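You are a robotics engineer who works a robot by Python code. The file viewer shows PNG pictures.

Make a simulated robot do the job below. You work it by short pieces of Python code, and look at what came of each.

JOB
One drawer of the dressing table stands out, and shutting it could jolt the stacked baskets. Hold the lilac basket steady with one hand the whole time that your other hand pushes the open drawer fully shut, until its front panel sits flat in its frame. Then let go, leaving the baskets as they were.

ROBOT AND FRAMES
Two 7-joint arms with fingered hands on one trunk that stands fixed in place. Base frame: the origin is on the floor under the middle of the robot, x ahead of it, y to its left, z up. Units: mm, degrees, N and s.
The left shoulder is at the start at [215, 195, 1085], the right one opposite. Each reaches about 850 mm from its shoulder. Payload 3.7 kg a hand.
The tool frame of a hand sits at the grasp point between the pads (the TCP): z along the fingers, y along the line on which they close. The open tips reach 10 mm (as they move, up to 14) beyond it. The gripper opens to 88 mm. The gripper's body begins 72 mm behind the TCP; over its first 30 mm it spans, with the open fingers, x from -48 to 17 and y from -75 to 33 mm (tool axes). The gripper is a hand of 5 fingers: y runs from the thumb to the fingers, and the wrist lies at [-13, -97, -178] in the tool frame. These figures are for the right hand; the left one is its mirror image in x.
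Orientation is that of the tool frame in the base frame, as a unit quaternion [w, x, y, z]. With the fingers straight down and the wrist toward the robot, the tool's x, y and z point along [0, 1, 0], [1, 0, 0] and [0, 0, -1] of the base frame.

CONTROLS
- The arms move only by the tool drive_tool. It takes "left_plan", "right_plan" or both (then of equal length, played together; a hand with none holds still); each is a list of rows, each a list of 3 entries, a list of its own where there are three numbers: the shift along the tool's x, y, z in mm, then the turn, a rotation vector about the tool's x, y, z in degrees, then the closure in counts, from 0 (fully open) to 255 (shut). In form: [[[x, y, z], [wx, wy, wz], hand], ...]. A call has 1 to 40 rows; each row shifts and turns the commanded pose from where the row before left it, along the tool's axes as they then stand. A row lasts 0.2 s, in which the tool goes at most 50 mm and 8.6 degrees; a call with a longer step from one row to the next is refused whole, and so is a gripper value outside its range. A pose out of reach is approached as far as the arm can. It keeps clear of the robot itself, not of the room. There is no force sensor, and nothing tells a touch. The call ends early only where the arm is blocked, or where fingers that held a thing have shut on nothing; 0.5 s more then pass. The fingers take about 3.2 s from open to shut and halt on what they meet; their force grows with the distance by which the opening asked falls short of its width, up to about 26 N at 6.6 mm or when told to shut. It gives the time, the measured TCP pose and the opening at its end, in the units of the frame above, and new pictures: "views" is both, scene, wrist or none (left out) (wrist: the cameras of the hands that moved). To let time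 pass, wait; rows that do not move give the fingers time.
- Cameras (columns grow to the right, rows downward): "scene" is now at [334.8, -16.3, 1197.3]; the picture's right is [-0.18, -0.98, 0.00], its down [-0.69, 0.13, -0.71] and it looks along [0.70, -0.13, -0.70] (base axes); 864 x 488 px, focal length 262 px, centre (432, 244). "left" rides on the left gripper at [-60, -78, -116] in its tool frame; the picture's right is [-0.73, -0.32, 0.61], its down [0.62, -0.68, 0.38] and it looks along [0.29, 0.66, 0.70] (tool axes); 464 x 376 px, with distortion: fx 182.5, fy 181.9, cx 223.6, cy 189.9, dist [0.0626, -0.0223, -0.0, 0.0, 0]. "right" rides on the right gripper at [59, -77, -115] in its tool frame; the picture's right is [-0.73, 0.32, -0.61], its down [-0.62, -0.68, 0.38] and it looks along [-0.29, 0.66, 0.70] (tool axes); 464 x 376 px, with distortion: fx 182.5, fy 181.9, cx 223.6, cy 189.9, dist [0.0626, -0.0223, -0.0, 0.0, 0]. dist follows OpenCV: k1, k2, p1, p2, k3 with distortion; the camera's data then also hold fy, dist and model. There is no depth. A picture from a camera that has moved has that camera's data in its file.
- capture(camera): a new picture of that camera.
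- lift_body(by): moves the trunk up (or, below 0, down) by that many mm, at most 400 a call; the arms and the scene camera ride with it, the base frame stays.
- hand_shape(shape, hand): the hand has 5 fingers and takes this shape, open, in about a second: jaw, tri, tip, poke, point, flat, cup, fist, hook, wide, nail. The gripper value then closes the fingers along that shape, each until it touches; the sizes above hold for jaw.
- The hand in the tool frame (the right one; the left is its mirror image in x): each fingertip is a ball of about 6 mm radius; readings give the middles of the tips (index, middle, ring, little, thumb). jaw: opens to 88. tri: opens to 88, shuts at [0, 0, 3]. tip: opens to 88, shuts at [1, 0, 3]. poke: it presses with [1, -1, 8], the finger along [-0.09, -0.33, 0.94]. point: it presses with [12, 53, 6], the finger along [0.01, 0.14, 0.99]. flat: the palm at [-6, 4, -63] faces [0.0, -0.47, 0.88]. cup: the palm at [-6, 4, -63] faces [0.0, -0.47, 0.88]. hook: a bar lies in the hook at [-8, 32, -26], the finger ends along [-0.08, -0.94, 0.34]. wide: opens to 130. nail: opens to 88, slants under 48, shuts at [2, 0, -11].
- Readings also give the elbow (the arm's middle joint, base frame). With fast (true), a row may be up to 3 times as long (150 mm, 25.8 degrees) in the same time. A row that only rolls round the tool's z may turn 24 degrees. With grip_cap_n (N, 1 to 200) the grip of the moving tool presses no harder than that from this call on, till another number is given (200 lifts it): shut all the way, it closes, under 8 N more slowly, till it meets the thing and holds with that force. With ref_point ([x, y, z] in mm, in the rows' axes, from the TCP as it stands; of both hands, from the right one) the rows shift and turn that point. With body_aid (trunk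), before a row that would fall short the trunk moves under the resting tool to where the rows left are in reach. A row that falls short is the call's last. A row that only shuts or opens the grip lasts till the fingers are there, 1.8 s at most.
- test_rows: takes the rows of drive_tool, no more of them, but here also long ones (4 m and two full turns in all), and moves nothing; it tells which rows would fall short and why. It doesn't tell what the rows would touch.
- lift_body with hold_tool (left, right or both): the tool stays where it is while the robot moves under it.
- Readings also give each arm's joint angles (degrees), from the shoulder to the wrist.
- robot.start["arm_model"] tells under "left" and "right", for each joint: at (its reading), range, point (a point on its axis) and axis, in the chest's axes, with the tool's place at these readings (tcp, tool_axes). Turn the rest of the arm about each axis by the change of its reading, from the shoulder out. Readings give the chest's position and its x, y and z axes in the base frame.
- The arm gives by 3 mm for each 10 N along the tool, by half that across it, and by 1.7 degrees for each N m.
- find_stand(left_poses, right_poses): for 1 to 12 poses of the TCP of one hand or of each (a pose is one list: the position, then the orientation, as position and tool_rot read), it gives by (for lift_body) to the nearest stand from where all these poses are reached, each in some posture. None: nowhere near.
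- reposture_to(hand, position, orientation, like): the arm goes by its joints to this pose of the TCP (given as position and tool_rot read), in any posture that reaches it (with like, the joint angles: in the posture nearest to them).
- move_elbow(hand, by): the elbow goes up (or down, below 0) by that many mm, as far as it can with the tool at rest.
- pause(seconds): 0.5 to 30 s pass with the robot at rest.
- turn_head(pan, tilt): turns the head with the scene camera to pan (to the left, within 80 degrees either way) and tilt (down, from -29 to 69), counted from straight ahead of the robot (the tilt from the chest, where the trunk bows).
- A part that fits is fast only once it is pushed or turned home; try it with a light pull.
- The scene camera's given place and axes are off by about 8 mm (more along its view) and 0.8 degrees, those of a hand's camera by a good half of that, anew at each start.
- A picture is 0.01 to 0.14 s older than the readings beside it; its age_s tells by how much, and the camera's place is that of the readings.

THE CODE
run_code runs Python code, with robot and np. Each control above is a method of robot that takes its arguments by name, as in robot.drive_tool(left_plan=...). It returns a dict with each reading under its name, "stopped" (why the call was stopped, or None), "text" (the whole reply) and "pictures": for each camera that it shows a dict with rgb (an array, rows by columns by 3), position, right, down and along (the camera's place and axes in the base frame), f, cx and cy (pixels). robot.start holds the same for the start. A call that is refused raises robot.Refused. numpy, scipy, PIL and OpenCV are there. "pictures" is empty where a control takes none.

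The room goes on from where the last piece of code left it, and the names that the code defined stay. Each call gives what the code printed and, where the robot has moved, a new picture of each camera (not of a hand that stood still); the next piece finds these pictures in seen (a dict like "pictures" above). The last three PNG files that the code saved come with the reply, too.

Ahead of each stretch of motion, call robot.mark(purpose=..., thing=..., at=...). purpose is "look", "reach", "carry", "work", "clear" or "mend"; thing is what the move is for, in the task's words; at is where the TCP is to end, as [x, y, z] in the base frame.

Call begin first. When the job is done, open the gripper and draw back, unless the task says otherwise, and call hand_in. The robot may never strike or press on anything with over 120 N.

Request:
begin()

```text
The code runs in /workdir/runs/start0.
t: 0.0
left_position: [455.6, 52.3, 1144.1]
left_tool_rot: [0.0, 0.706, 0.708, 0.0]
left_finger_gap: 87.6
left_shape: jaw
left_fingertips: [[-5.2, 49.1, 2.0], [9.2, 50.4, 2.6], [23.0, 50.2, 0.2], [36.4, 48.0, -15.6], [0.4, -49.9, 1.6]]
left_joint angles: [151.6, 29.7, -58.2, 133.9, 103.4, -115.2, 105.0]
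left_elbow: [474.1, 339.6, 1237.9]
right_position: [441.2, -317.5, 1132.5]
right_tool_rot: [0.0, 0.706, 0.708, 0.0]
right_finger_gap: 87.7
right_shape: jaw
right_fingertips: [[4.6, 49.3, 1.4], [-8.4, 50.1, 3.3], [-23.0, 50.0, 0.1], [-35.7, 49.0, -15.7], [-0.4, -49.7, 0.8]]
right_joint angles: [47.0, 88.5, 47.7, 136.5, 106.7, -107.0, 48.1]
right_elbow: [233.5, -532.7, 1103.1]
trunk travel left (down, up): [-112.0, 304.0]
chest position: [199.5, -1.0, 1095.7]
chest axes: [[0.8276, 0.0002, -0.5613], [-0.0002, 1.0, 0.0], [0.5613, 0.0001, 0.8276]]
head pan, tilt: [-10.6, 44.6]
at 0 s; pictures: scene, right, left
```

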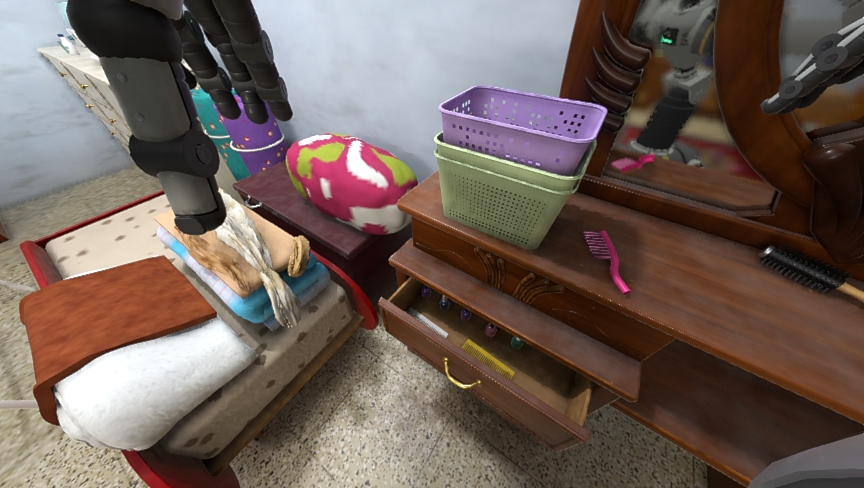

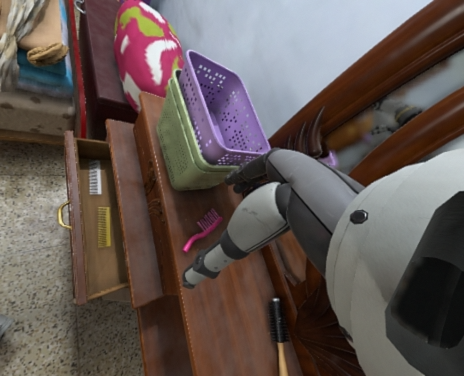

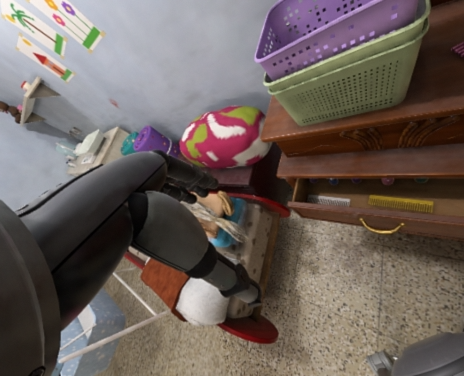

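```python
import numpy as np, cv2, json
from PIL import Image
S=robot.start
print(S.keys())
print(S['text'])
for k,p in S['pictures'].items():
    print(k,{a:(b if a!='rgb' else b.shape) for a,b in p.items()})
print(S['arm_model'])
P0=S['pictures']
for k,p in P0.items():
    im=Image.fromarray(p['rgb']); s=2 if k=='scene' else 3
    im.resize((im.width*s,im.height*s),Image.LANCZOS).save(f'{k}0.png')
```

```text
dict_keys(['stopped', 'text', 't', 'left_position', 'left_tool_rot', 'left_finger_gap', 'left_shape', 'left_fingertips', 'left_joint angles', 'left_elbow', 'right_position', 'right_tool_rot', 'right_finger_gap', 'right_shape', 'right_fingertips', 'right_joint angles', 'right_elbow', 'trunk travel left (down, up)', 'chest position', 'chest axes', 'head pan, tilt', 'pictures', 'arm_model'])
t: 0.0
left_position: [455.6, 52.3, 1144.1]
left_tool_rot: [0.0, 0.706, 0.708, 0.0]
left_finger_gap: 87.6
left_shape: jaw
left_fingertips: [[-5.2, 49.1, 2.0], [9.2, 50.4, 2.6], [23.0, 50.2, 0.2], [36.4, 48.0, -15.6], [0.4, -49.9, 1.6]]
left_joint angles: [151.6, 29.7, -58.2, 133.9, 103.4, -115.2, 105.0]
left_elbow: [474.1, 339.6, 1237.9]
right_position: [441.2, -317.5, 1132.5]
right_tool_rot: [0.0, 0.706, 0.708, 0.0]
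right_finger_gap: 87.7
right_shape: jaw
right_fingertips: [[4.6, 49.3, 1.4], [-8.4, 50.1, 3.3], [-23.0, 50.0, 0.1], [-35.7, 49.0, -15.7], [-0.4, -49.7, 0.8]]
right_joint angles: [47.0, 88.5, 47.7, 136.5, 106.7, -107.0, 48.1]
right_elbow: [233.5, -532.7, 1103.1]
trunk travel left (down, up): [-112.0, 304.0]
chest position: [199.5, -1.0, 1095.7]
chest axes: [[0.8276, 0.0002, -0.5613], [-0.0002, 1.0, 0.0], [0.5613, 0.0001, 0.8276]]
head pan, tilt: [-10.6, 44.6]
scene {'position': array([ 334.8,  -16.3, 1197.3]), 'right': array([-0.1837, -0.983 ,  0.    ]), 'down': array([-0.6907,  0.1291, -0.7116]), 'along': array([ 0.6994, -0.1307, -0.7026]), 'f': 261.7, 'cx': 432.0, 'cy': 244.0, 'age_s': 0.091, 'rgb': (488, 864, 3)}
right {'position': array([ 363.9, -258. , 1248.4]), 'right': array([ 0.3237, -0.7254,  0.6075]), 'down': array([-0.6807, -0.6245, -0.383 ]), 'along': array([ 0.6572, -0.2895, -0.6959]), 'f': 182.5, 'cx': 223.6, 'cy': 189.9, 'fy': 181.9, 'dist': array([ 0.0626, -0.0223, -0.    ,  0.    ,  0.    ]), 'model': 'radial', 'age_s': 0.092, 'rgb': (376, 464, 3)}
left {'position': array([ 376.4,   -8.6, 1259.3]), 'right': array([-0.3231, -0.7266, -0.6063]), 'down': array([-0.6834,  0.6224, -0.3815]), 'along': array([ 0.6546,  0.2912, -0.6976]), 'f': 182.5, 'cx': 223.6, 'cy': 189.9, 'fy': 181.9, 'dist': array([ 0.0626, -0.0223, -0.    ,  0.    ,  0.    ]), 'model': 'radial', 'age_s': 0.074, 'rgb': (376, 464, 3)}
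{'left': {'at': [151.62, 29.66, -58.17, 133.86, 103.37, -115.17, 104.95], 'range': [[-66.0, 170.0], [-23.0, 147.0], [-147.0, 147.0], [2.0, 144.0], [-164.0, 164.0], [-115.0, 115.0], [-172.0, 172.0]], 'point': [[20.0, 125.0, 0.0], [20.0, 195.0, 0.0], [61.2, 244.4, 76.3], [149.5, 337.5, 273.1], [106.1, 246.9, 294.4], [6.6, 64.0, 277.2], [58.6, 64.1, 259.4]], 'axis': [[0.0, -1.0, 0.0], [-0.8798, 0.0, 0.4753], [-0.4131, -0.4948, -0.7645], [0.8716, -0.4583, -0.1743], [0.4767, 0.8752, 0.0823], [-0.3133, 0.2566, -0.9143], [-0.9461, -0.0011, 0.3239]], 'slides': [False, False, False, False, False, False, False], 'tcp': [186.5, 51.6, 184.3], 'tool_axes': [[-0.0015, 1.0, -0.0011], [0.828, 0.0019, 0.5607], [0.5607, 0.0, -0.828]]}, 'right': {'at': [47.04, 88.5, 47.71, 136.48, 106.69, -107.02, 48.06], 'range': [[-66.0, 170.0], [-23.0, 147.0], [-147.0, 147.0], [2.0, 144.0], [-164.0, 164.0], [-115.0, 115.0], [-172.0, 172.0]], 'point': [[20.0, -125.0, 0.0], [20.0, -195.0, 0.0], [21.9, -294.8, -1.8], [23.9, -528.3, 23.9], [15.6, -479.4, 114.0], [0.7, -330.8, 260.0], [52.8, -330.7, 242.2]], 'axis': [[0.0, -1.0, 0.0], [-0.6815, 0.0, -0.7318], [0.0192, -0.9997, -0.0179], [-0.9964, -0.0177, -0.083], [-0.0709, 0.7115, 0.6991], [0.2413, -0.6678, 0.7042], [0.9462, 0.0007, -0.3236]], 'slides': [False, False, False, False, False, False, False], 'tcp': [180.7, -318.0, 167.1], 'tool_axes': [[-0.001, 1.0, -0.0005], [0.8279, 0.0011, 0.5609], [0.5609, 0.0001, -0.8279]]}}
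at 0 s; pictures: scene0.png, right0.png, left0.png
```

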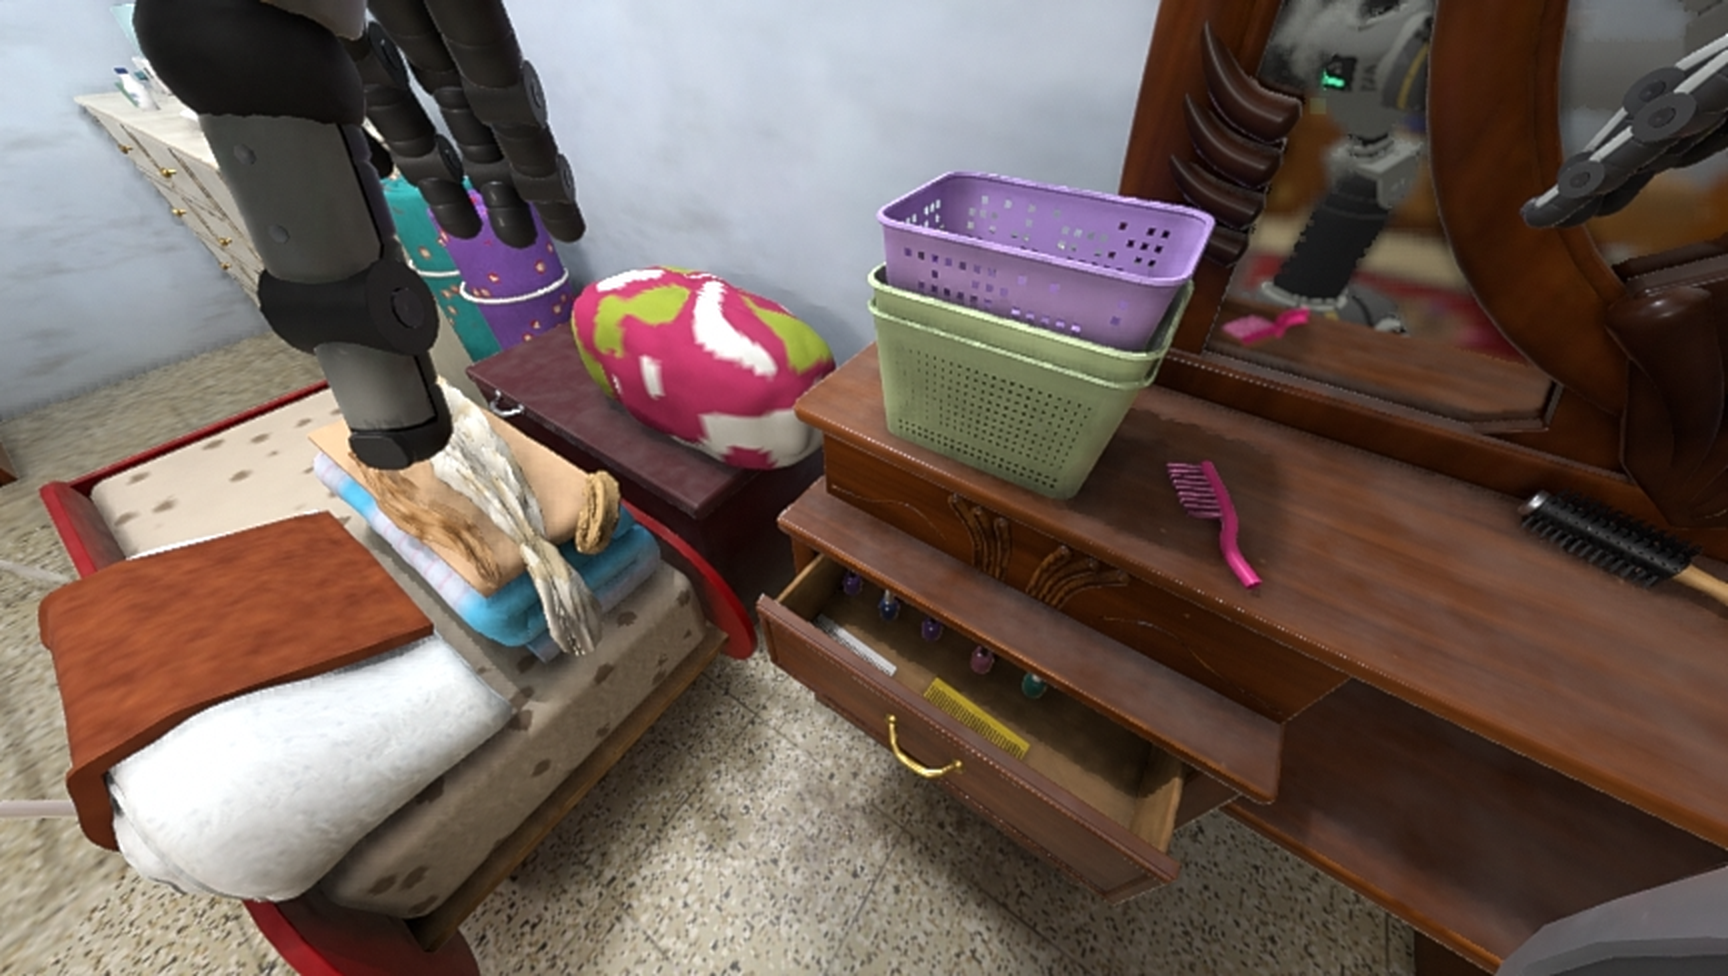

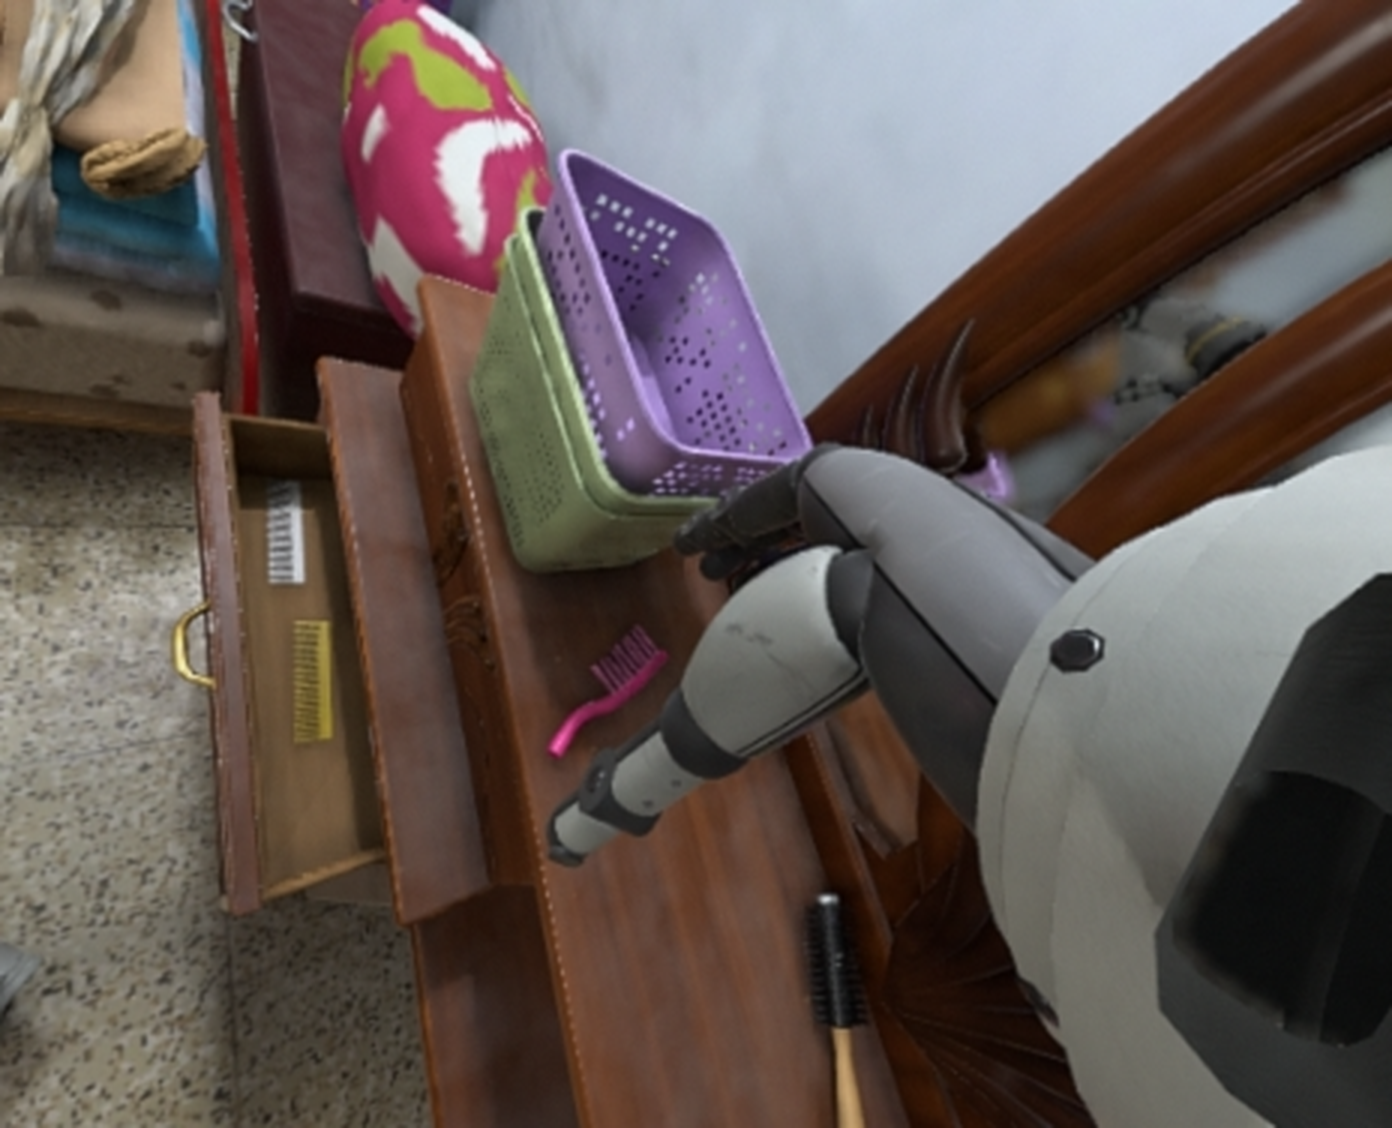

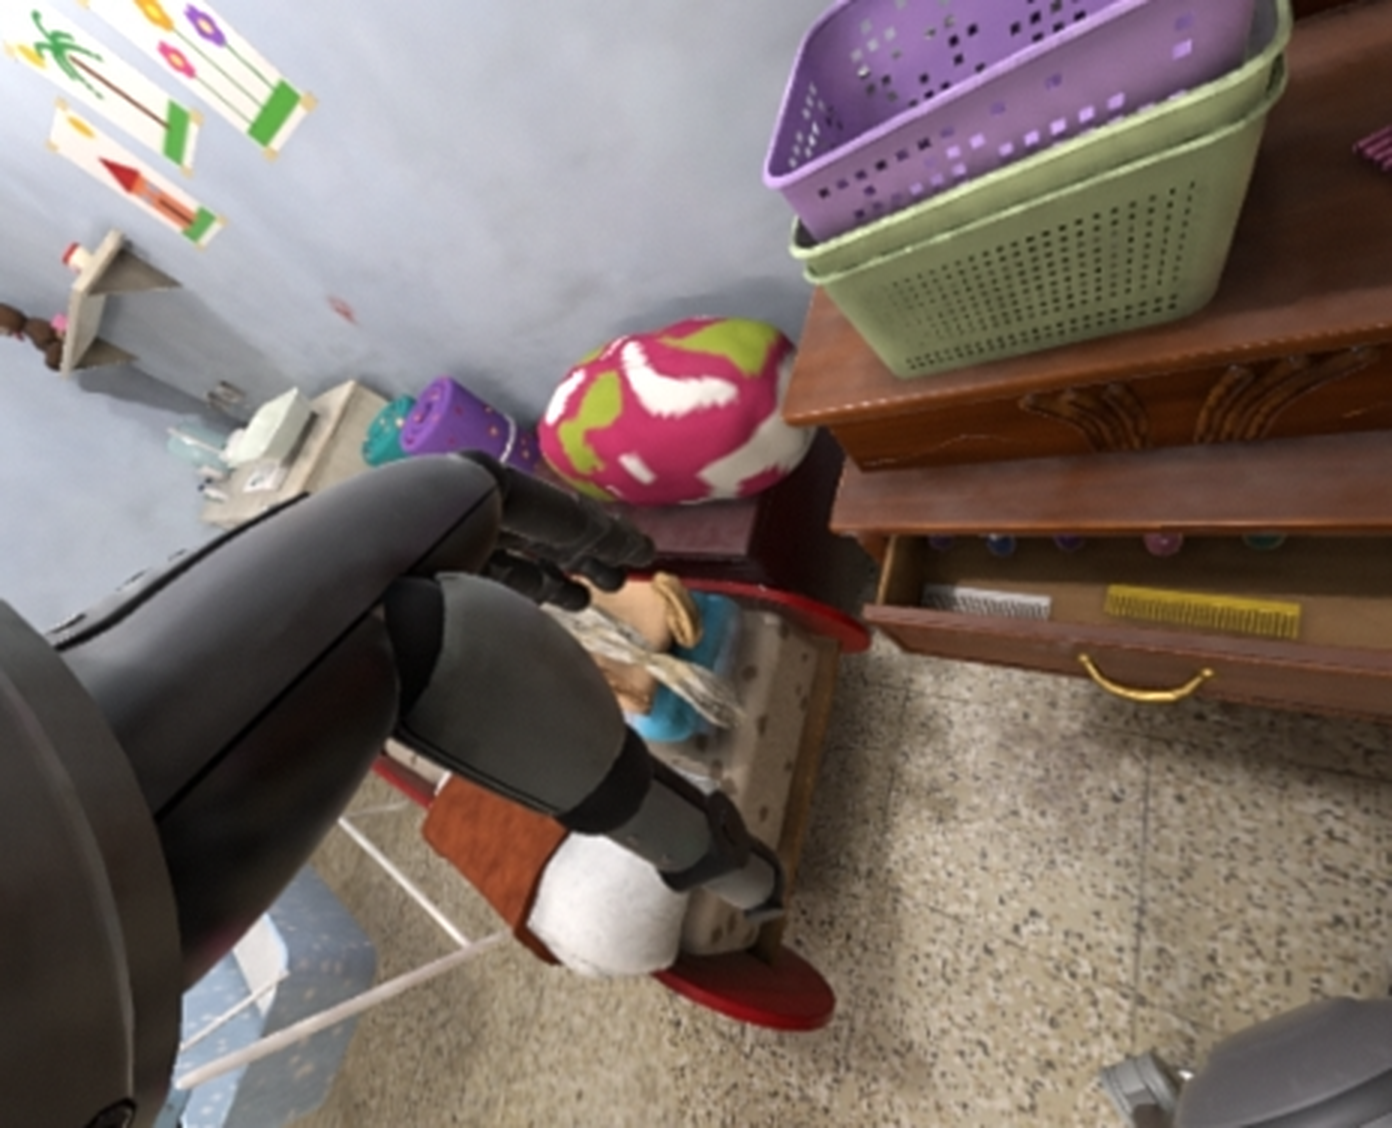

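```python
from PIL import ImageDraw
def ray(p,uv):
    u,v=uv
    if 'dist' in p:
        K=np.array([[p['f'],0,p['cx']],[0,p['fy'],p['cy']],[0,0,1.]])
        x,y=cv2.undistortPointsIter(np.array([[[u,v]]],float),K,np.array(p['dist'],float),None,None,(3,100,1e-9))[0,0]
    else:
        x=(u-p['cx'])/p['f'];y=(v-p['cy'])/p['f']
    d=p['right']*x+p['down']*y+p['along']
    return np.array(p['position'],float),d/np.linalg.norm(d)
def proj(p,X):
    d=np.array(X,float)-p['position']
    z=d@p['along'];x=d@p['right']/z;y=d@p['down']/z
    if 'dist' in p:
        r2=x*x+y*y;k=1+p['dist'][0]*r2+p['dist'][1]*r2*r2
        return np.array([p['cx']+p['f']*x*k,p['cy']+p['fy']*y*k])
    return np.array([p['cx']+p['f']*x,p['cy']+p['f']*y])
def tri(obs):
    A=np.zeros((3,3));b=np.zeros(3)
    for p,uv in obs:
        o,d=ray(p,uv);M=np.eye(3)-np.outer(d,d);A+=M;b+=M@o
    X=np.linalg.solve(A,b)
    return X,[np.round(proj(p,X)-uv,1) for p,uv in obs]
def onz(p,uv,z):
    o,d=ray(p,uv);return o+d*(z-o[2])/d[2]
def crop(p,box,s,name,step=10,pts=None,gain=1.0):
    a=p['rgb']
    if gain!=1: a=(255*(a/255.)**(1/gain)).astype(np.uint8)
    im=Image.fromarray(a).crop(box);im=im.resize((im.width*s,im.height*s),Image.BICUBIC)
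    d=ImageDraw.Draw(im)
    for u in range((box[0]//step+1)*step,box[2],step):
        x=(u-box[0]+.5)*s;d.line([x,0,x,8],fill='yellow');d.text((x-8,10),str(u),fill='yellow')
    for v in range((box[1]//step+1)*step,box[3],step):
        y=(v-box[1]+.5)*s;d.line([0,y,8,y],fill='yellow');d.text((10,y-5),str(v),fill='yellow')
    if pts is not None:
        for X in pts:
            u,v=proj(p,X);x=(u-box[0]+.5)*s;y=(v-box[1]+.5)*s
            d.ellipse([x-2,y-2,x+2,y+2],fill='cyan')
    im.save(name)
crop(P0['scene'],(370,230,670,470),5,'a.png',20,gain=1.4)
crop(P0['right'],(40,80,200,320),5,'b.png',20,gain=1.4)
crop(P0['left'],(244,110,464,260),6,'c.png',20,gain=1.4)
```

```text
at 0 s; pictures: a.png, b.png, c.png
```

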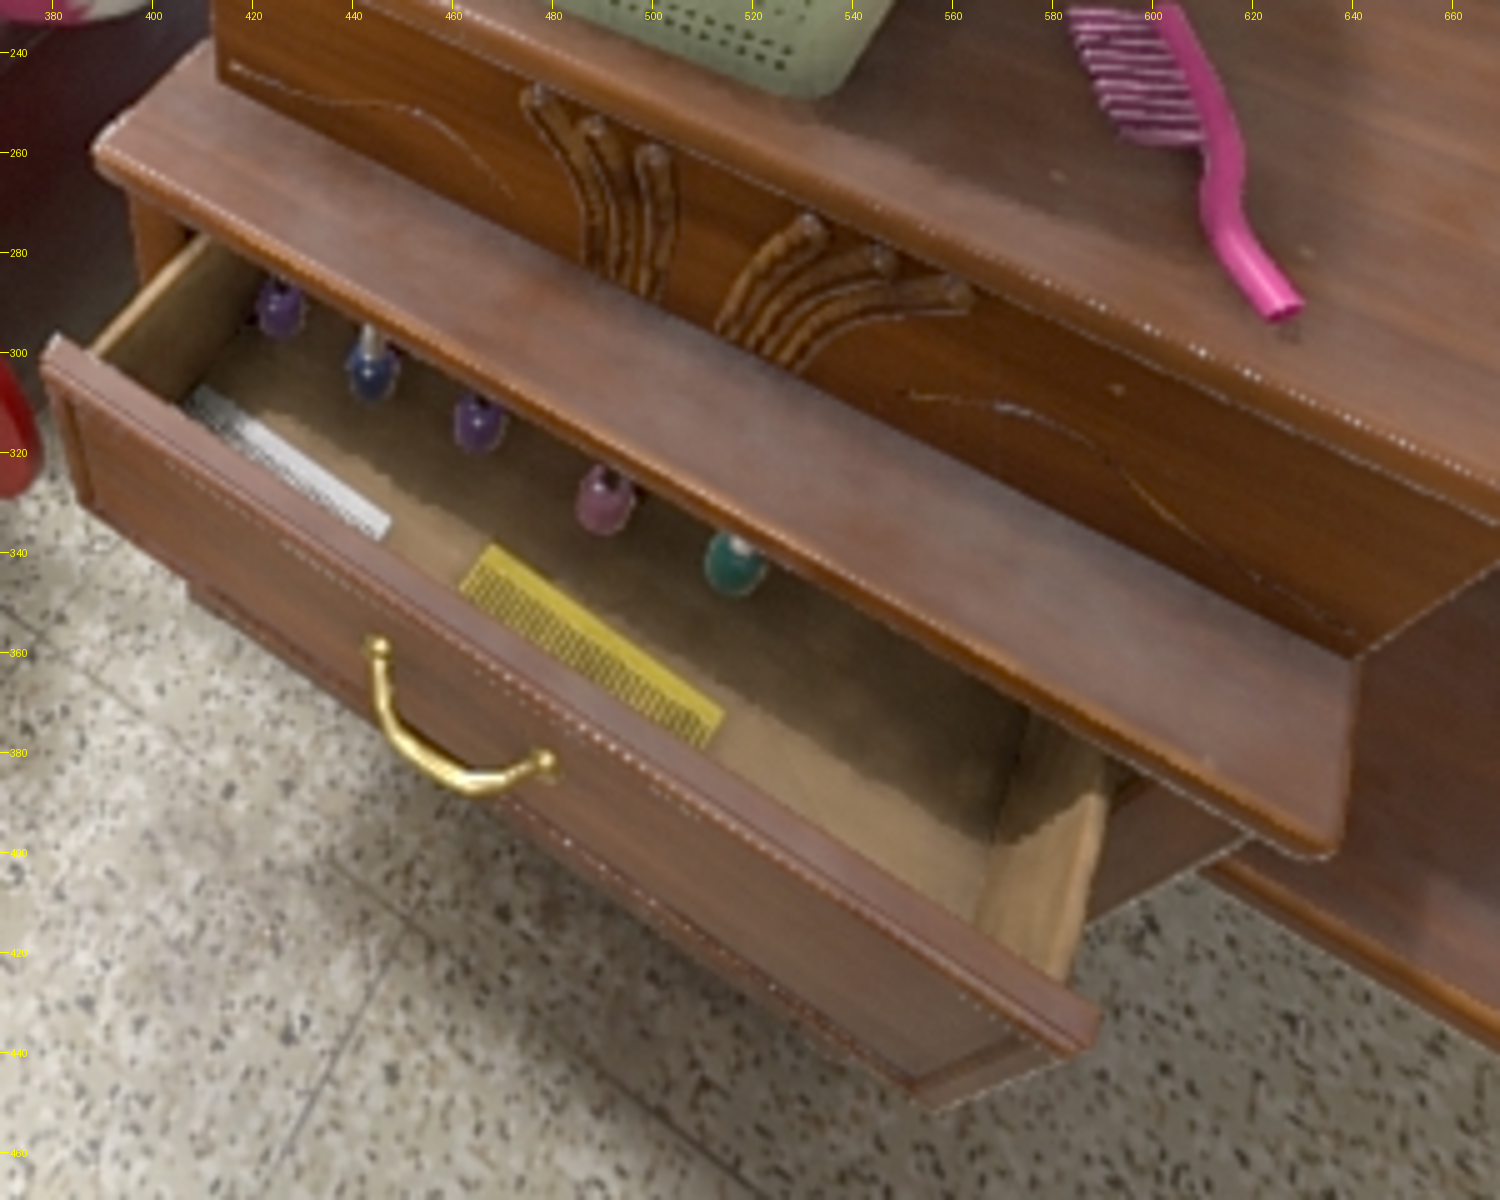

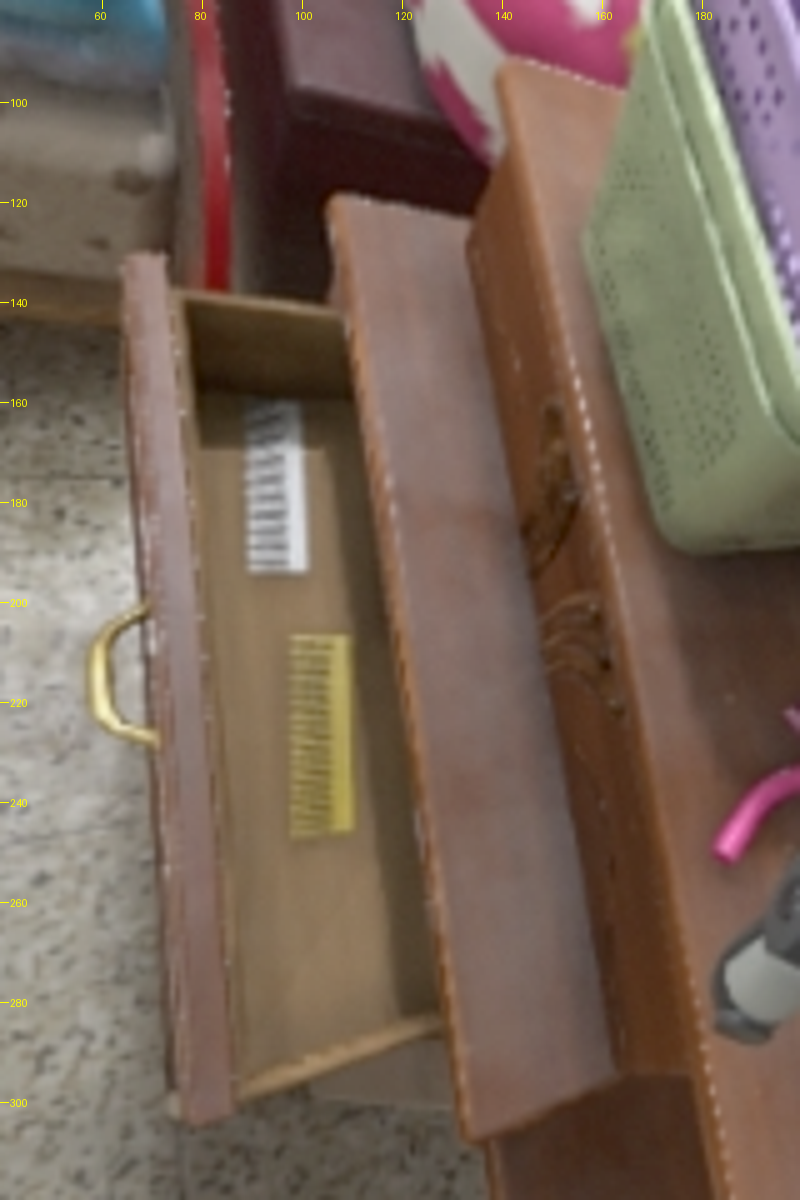

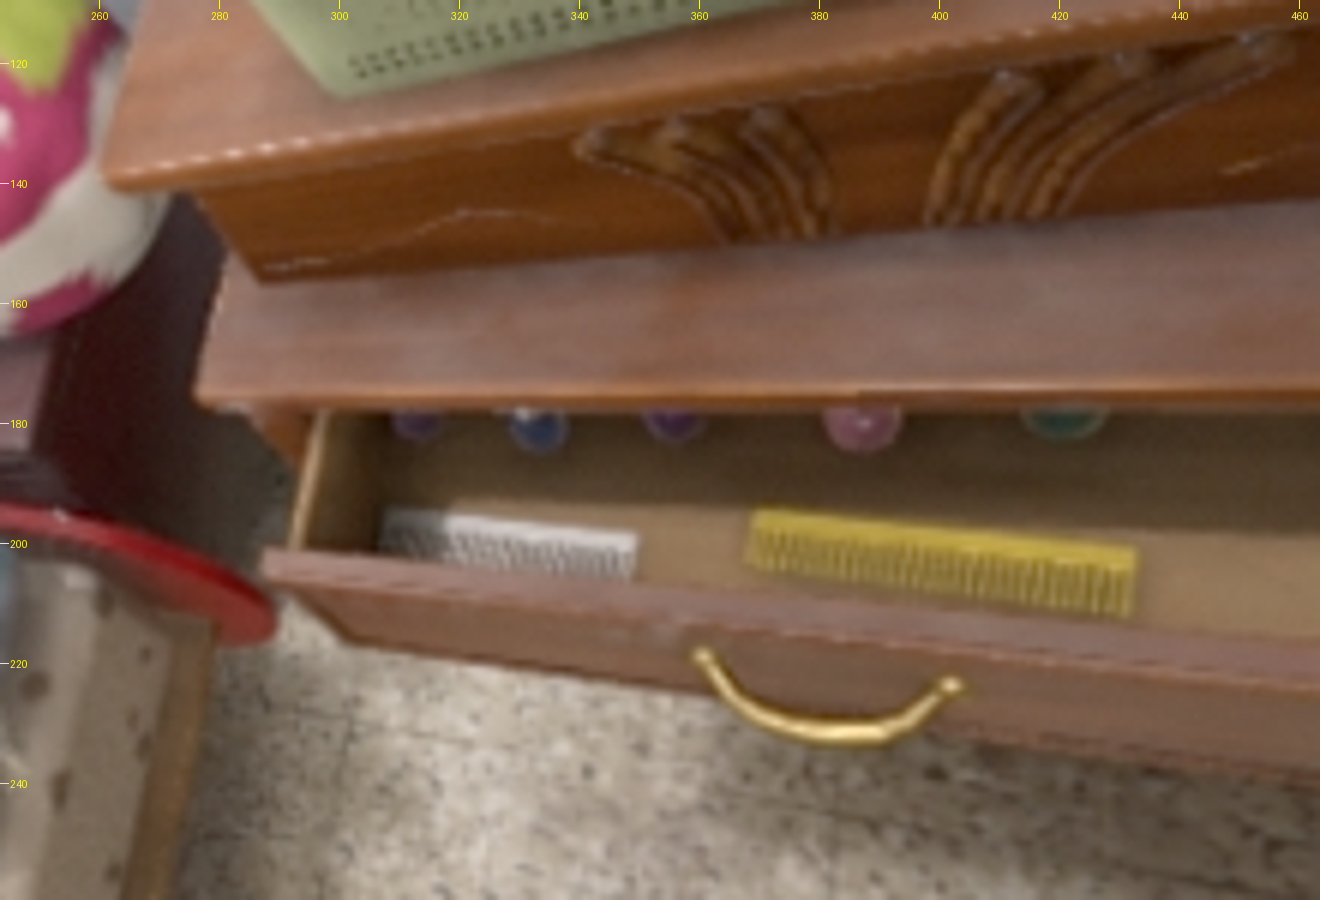

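```python
sc,rc,lc=P0['scene'],P0['right'],P0['left']
def A_(x,y): return np.array([370+x/5-.5,230+y/5-.5])
def B_(x,y): return np.array([40+x/5-.5,80+y/5-.5])
def C_(x,y): return np.array([244+x/6-.5,110+y/6-.5])
M={
'dr_top_left_back':dict(s=A_(60,335),r=B_(164,254),l=C_(266,548)),
'dr_top_right_back':dict(s=A_(1100,1013),r=B_(232,1112)),
'dr_top_right_front':dict(s=A_(1082,1052),r=B_(185,1122)),
'ledge_left':dict(s=A_(93,150),r=B_(329,198),l=C_(196,398)),
'ledge_right':dict(s=A_(1335,852),r=B_(468,1142)),
'ledge_right_back':dict(s=A_(1358,660),r=B_(620,1073)),
'ledge_left_back':dict(s=A_(218,80),r=B_(467,255),l=C_(260,283)),
'ycomb_a':dict(s=A_(490,542),r=B_(350,635),l=C_(755,510)),
'ycomb_b':dict(s=A_(726,713),r=B_(353,830),l=C_(1137,548)),
'wcomb_b':dict(s=A_(392,520),r=B_(308,572),l=C_(637,535)),
'handle_mid':dict(s=A_(428,762),r=B_(97,680),l=C_(830,733)),
'handle_l':dict(s=A_(379,647),l=C_(703,657)),
'handle_r':dict(s=A_(545,762),l=C_(952,686)),
'brush_end':dict(s=A_(1283,310),r=B_(725,855)),
'top_left':dict(s=np.array([397,204.5]),r=B_(500,65),l=C_(105,180)),
}
cams=dict(s=sc,r=rc,l=lc)
for k,m in M.items():
    X,e=tri([(cams[c],uv) for c,uv in m.items()]);print(k,X.round(1),e)
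crop(sc,(420,70,620,260),7,'a.png',10,gain=1.0)
crop(rc,(150,40,290,200),8,'b.png',10,gain=1.0)
crop(lc,(244,0,444,135),7,'c.png',10,gain=1.0)
```

```text
dr_top_left_back [734.2  40.7 611.9] [array([0.9, 4.2]), array([-0.9, -1.5]), array([-0.9, -2.3])]
dr_top_right_back [ 375.7 -319.1  614.3] [array([1.4, 2.2]), array([ 1. , -1.6])]
dr_top_right_front [ 365.9 -304.2  617.6] [array([1.6, 2.6]), array([ 1.1, -1.9])]
ledge_left [839.   14.2 634.8] [array([0.8, 4.2]), array([ 0.1, -2.3]), array([-0.2, -1.6])]
ledge_right [ 403.  -422.2  641.5] [array([1.4, 1.8]), array([ 0.6, -1.4])]
ledge_right_back [ 460.9 -477.5  648.5] [array([1.7, 2. ]), array([ 0.6, -1.6])]
ledge_left_back [881.9 -64.6 633.4] [array([1.2, 4.2]), array([ 0.3, -2.5]), array([-0.3, -1.3])]
ycomb_a [ 647.8 -183.9  466.5] [array([1.7, 4. ]), array([-0.7, -0.9]), array([-2. , -2.4])]
ycomb_b [ 533.6 -278.2  472.7] [array([2., 4.]), array([-0.7, -0.5]), array([-2.8, -2.7])]
wcomb_b [ 672.1 -130.9  464.5] [array([1.4, 4. ]), array([-0.5, -1.1]), array([-1.5, -2.2])]
handle_mid [ 519.3 -110.4  536.8] [array([2.3, 5. ]), array([-2. , -0.2]), array([-3.5, -3.8])]
handle_l [516.8 -73.7 719.7] [array([-0.5,  0.1]), array([ 0.4, -0.2])]
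handle_r [ 467.  -120.3  726.7] [array([ 0.2, -0. ]), array([-0.2,  0.1])]
brush_end [ 541.7 -420.3  795.2] [array([1.7, 2.1]), array([ 0.7, -1.7])]
top_left [905.1 -29.9 776.3] [array([0.6, 3.4]), array([ 0.2, -2.2]), array([-0.1, -1.1])]
at 0 s; pictures: a.png, b.png, c.png
```

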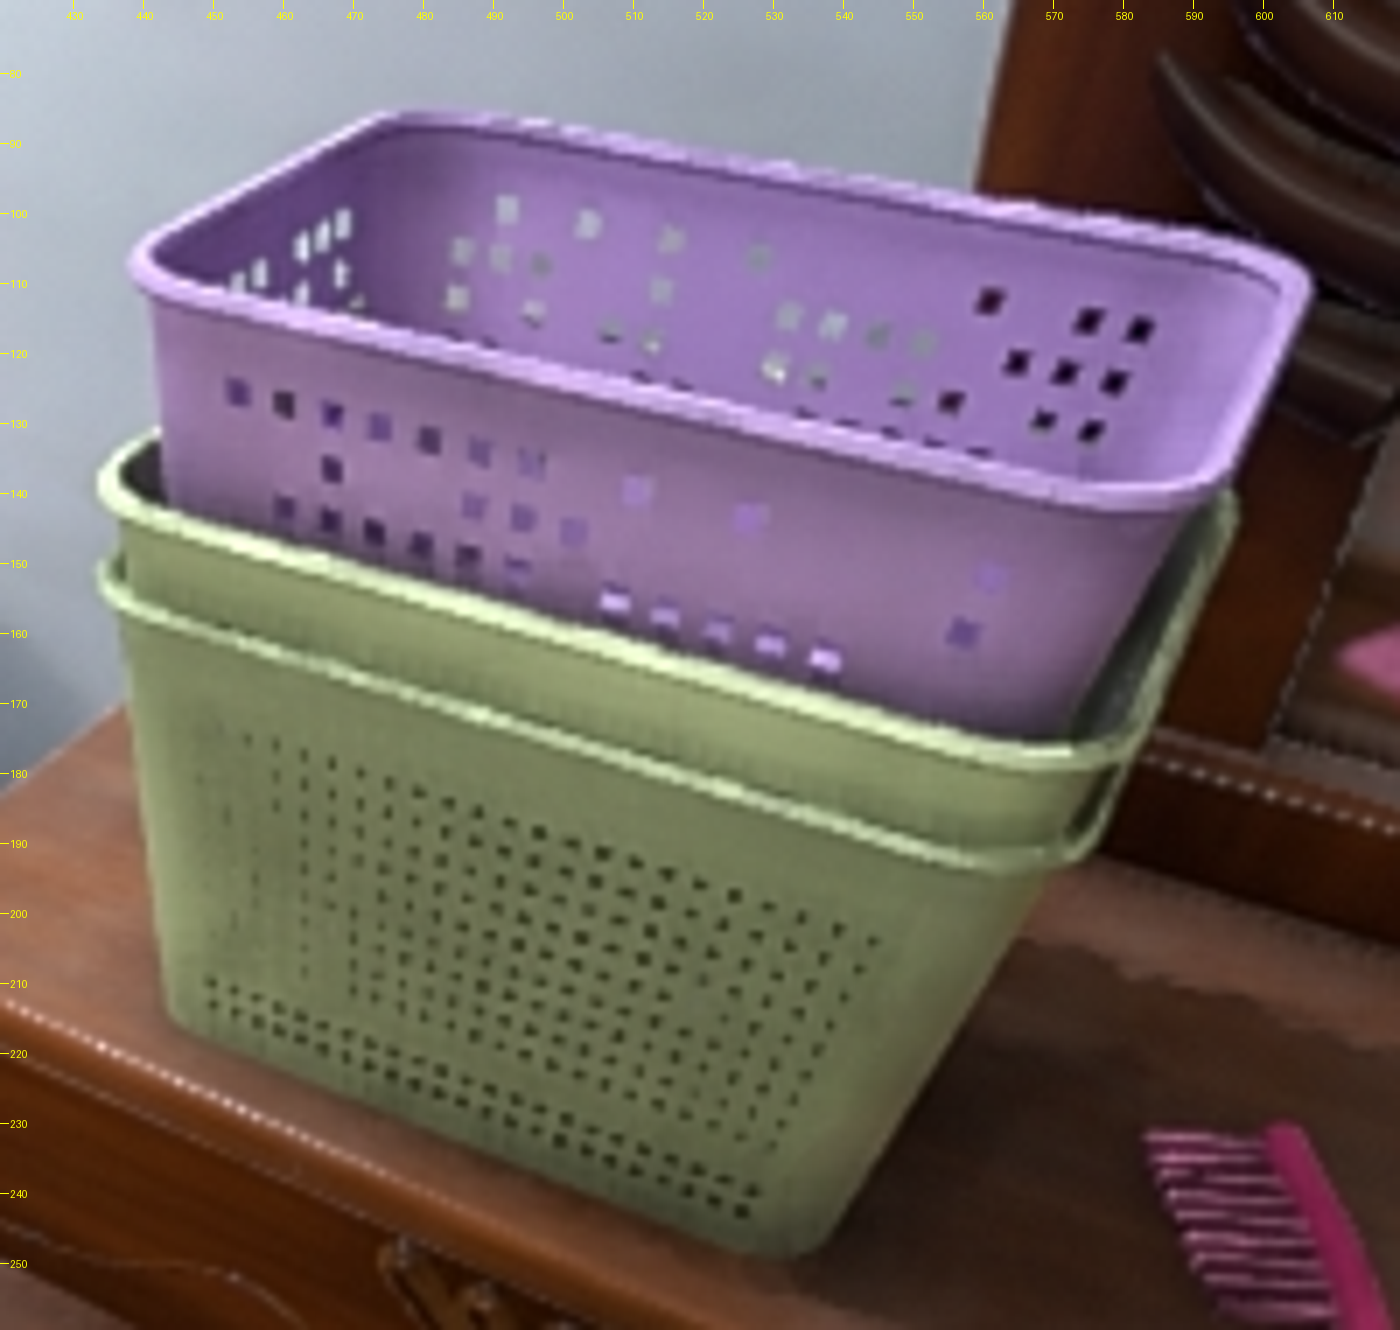

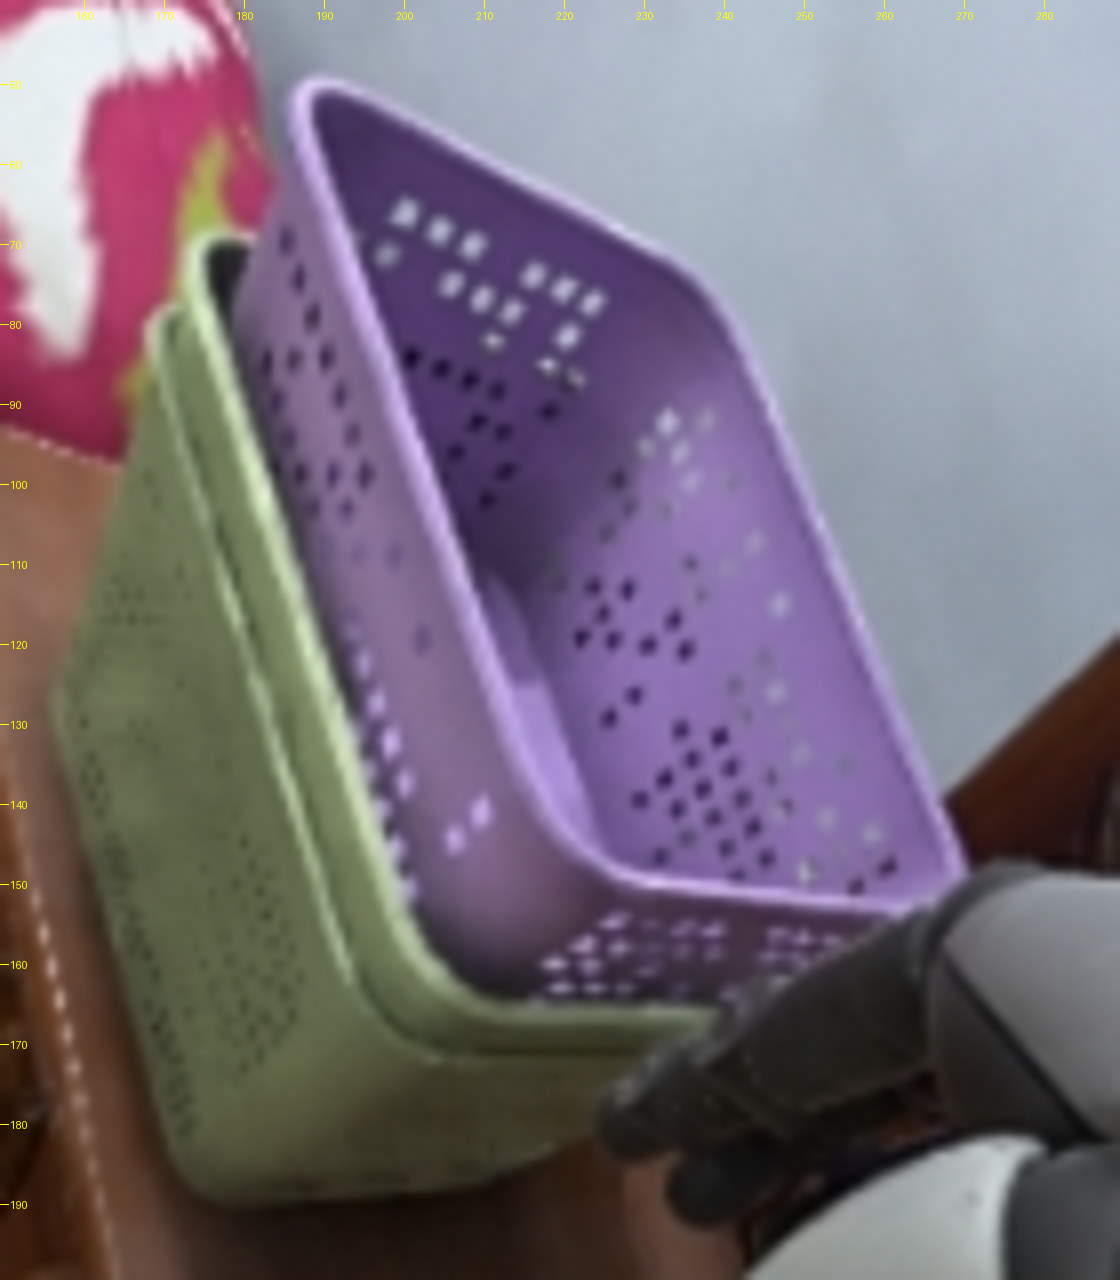

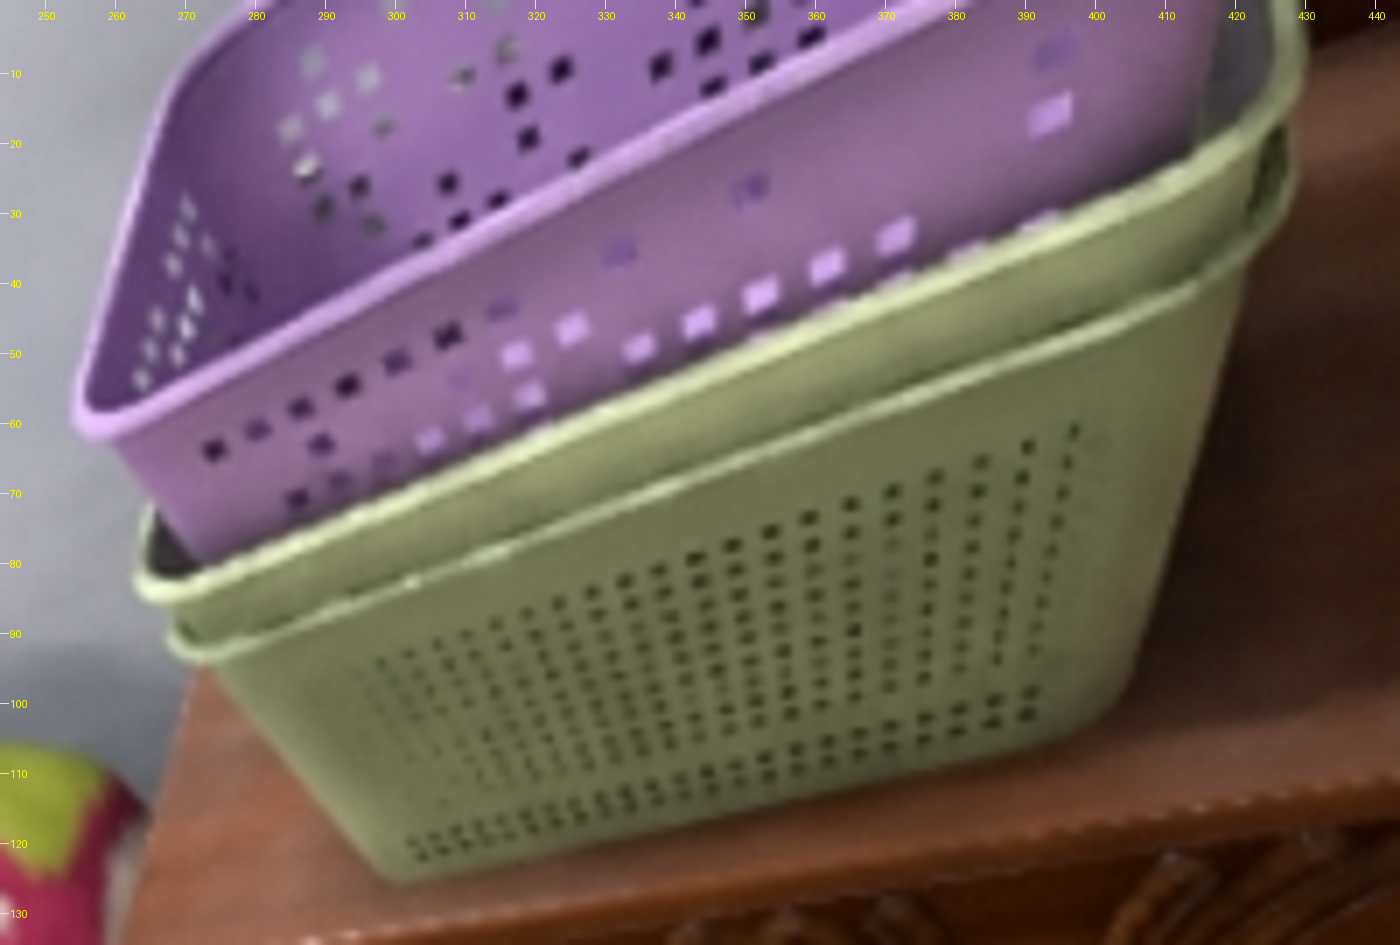

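```python
from scipy.optimize import least_squares
from scipy.spatial.transform import Rotation as Rot
def A2(x,y): return np.array([420+x/7-.5,70+y/7-.5])
def B2(x,y): return np.array([150+x/8-.5,40+y/8-.5])
def C2(x,y): return np.array([244+x/7-.5,0+y/7-.5])
M.update({
'h0':dict(s=A2(238,393),r=B2(286,241),l=C2(214,451)),
'h2':dict(s=A2(332,415),r=B2(312,316),l=C2(301,409)),
'h2b':dict(s=A2(331,468),r=B2(293,359),l=C2(320,444)),
'h6':dict(s=A2(532,464),r=B2(366,474),l=C2(502,309)),
'h10':dict(s=A2(749,518),r=B2(422,638),l=C2(750,189)),
'h14':dict(s=A2(990,577),r=B2(480,810),l=C2(1053,49)),
'h14b':dict(s=A2(962,633),r=B2(456,839),l=C2(1050,116)),
'hb0':dict(s=A2(507,209),r=B2(707,420)),
'hb14':dict(s=A2(1140,329),r=B2(888,866)),
'hs':dict(s=A2(343,223),r=B2(594,302),l=C2(187,208)),
'g_br':dict(s=A2(742,1212),r=B2(186,1128),l=C2(1027,714)),
})
def adj(p,x):
    q=dict(p);R=Rot.from_rotvec(np.radians(x[3:6])).as_matrix()
    B=np.array([p['right'],p['down'],p['along']]).T
    q['position']=p['position']+B@x[:3]
    B2_=B@R
    q['right'],q['down'],q['along']=B2_.T
    return q
keys=[k for k in M if k not in('g_br',)]
X0=np.array([tri([(cams[c],uv) for c,uv in M[k].items()])[0] for k in keys])
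level=[['dr_top_left_back','dr_top_right_back','dr_top_right_front'],['ledge_left','ledge_right'],['ledge_left_back','ledge_right_back'],['ycomb_a','ycomb_b','wcomb_b'],['handle_l','handle_r']]
def res(v):
    cs={c:adj(cams[c],v[6*i:6*i+6]) for i,c in enumerate('srl')}
    X=dict(zip(keys,v[18:].reshape(-1,3)))
    r=[]
    for k in keys:
        for c,uv in M[k].items(): r+=list((proj(cs[c],X[k])-uv)/(1.5 if k in('handle_mid','top_left') else 0.5))
    r+=list(v[:6]/[4,4,7,.5,.5,.5])+list(v[6:12]/[2.5,2.5,4,.35,.35,.35])+list(v[12:18]/[2.5,2.5,4,.35,.35,.35])
    for g in level:
        for k in g[1:]: r.append((X[k][2]-X[g[0]][2])/1.5)
    return np.array(r)
so=least_squares(res,np.r_[np.zeros(18),X0.ravel()],loss='soft_l1')
print(so.x[:18].reshape(3,6).round(2),so.cost)
cal={c:so.x[6*i:6*i+6] for i,c in enumerate('srl')}
cs={c:adj(cams[c],cal[c]) for c in 'srl'}
XX=dict(zip(keys,so.x[18:].reshape(-1,3)))
for k in keys: print(k,XX[k].round(1),[np.round(proj(cs[c],XX[k])-uv,1).tolist() for c,uv in M[k].items()])
```

```text
[[ -2.1    5.68  -4.51  -0.4    0.19  -0.26]
 [  0.31  -0.36 -10.58   0.34  -0.19   0.21]
 [  0.98  -2.37   5.42   0.18  -0.14  -0.03]] 12.677787767309724
dr_top_left_back [723.4  41.6 626.5] [[0.1, -0.1], [-0.1, 0.2], [-0.2, -0.1]]
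dr_top_right_back [ 367.6 -311.7  626.2] [[0.1, -0.2], [-0.2, 0.1]]
dr_top_right_front [ 358.  -297.7  626.8] [[-0.1, 0.2], [0.2, -0.1]]
ledge_left [826.4  15.8 648.6] [[-0.0, 0.2], [0.3, -0.6], [0.3, 0.2]]
ledge_right [ 394.9 -415.8  648.6] [[-0.1, -0.2], [-0.1, 0.4]]
ledge_right_back [ 453.5 -472.9  651.5] [[-0.1, 0.1], [0.2, 0.1]]
ledge_left_back [866.2 -60.8 651.2] [[0.3, 0.0], [0.0, -1.5], [0.1, 0.2]]
ycomb_a [ 640.7 -178.9  479.4] [[0.3, 0.1], [-0.1, -0.1], [-0.2, -0.2]]
ycomb_b [ 529.5 -273.4  479.5] [[-0.1, -0.0], [0.1, 0.1], [-0.0, 0.1]]
wcomb_b [ 663.9 -126.5  479.3] [[0.1, 0.1], [-0.0, -0.2], [-0.0, -0.0]]
handle_mid [ 514.3 -106.9  547.7] [[0.8, 0.2], [-0.5, 0.6], [-1.2, -0.7]]
handle_l [566.  -92.9 557.6] [[-0.2, 0.1], [0.1, -0.2]]
handle_r [ 502.6 -156.   557.6] [[0.0, -0.0], [0.0, 0.0]]
brush_end [ 535.4 -416.3  796.6] [[0.1, 0.2], [0.1, -0.3]]
top_left [893.2 -27.1 785. ] [[-0.0, -0.4], [0.1, 0.1], [0.2, 0.6]]
h0 [ 797.1 -140.4 1013.7] [[-0.1, -0.1], [-0.0, 0.1], [0.1, -0.0]]
h2 [ 778.3 -160.1 1013.9] [[-0.1, -0.0], [-0.1, 0.1], [0.0, -0.1]]
h2b [ 778.6 -161.4 1000.4] [[-0.1, -0.0], [0.1, -0.0], [0.1, 0.1]]
h6 [ 741.9 -199.7 1013.7] [[-0.1, -0.0], [0.0, 0.0], [0.1, -0.0]]
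h10 [ 705.2 -238.9 1013.6] [[0.0, -0.0], [0.0, 0.0], [-0.0, 0.0]]
h14 [ 668.2 -277.7 1013.8] [[-0.1, -0.1], [0.0, 0.0], [0.1, 0.0]]
h14b [ 670.3 -278.3  999.2] [[0.2, 0.1], [-0.2, 0.0], [-0.3, -0.1]]
hb0 [ 927.5 -260.  1014. ] [[-0.0, -0.1], [-0.0, 0.1]]
hb14 [ 799.2 -398.3 1013.5] [[0.0, 0.1], [0.0, -0.1]]
hs [ 922.8 -205.1 1014. ] [[0.0, -0.1], [0.0, 0.0], [0.0, 0.1]]
at 0 s; pictures: none, as the robot has not moved
```

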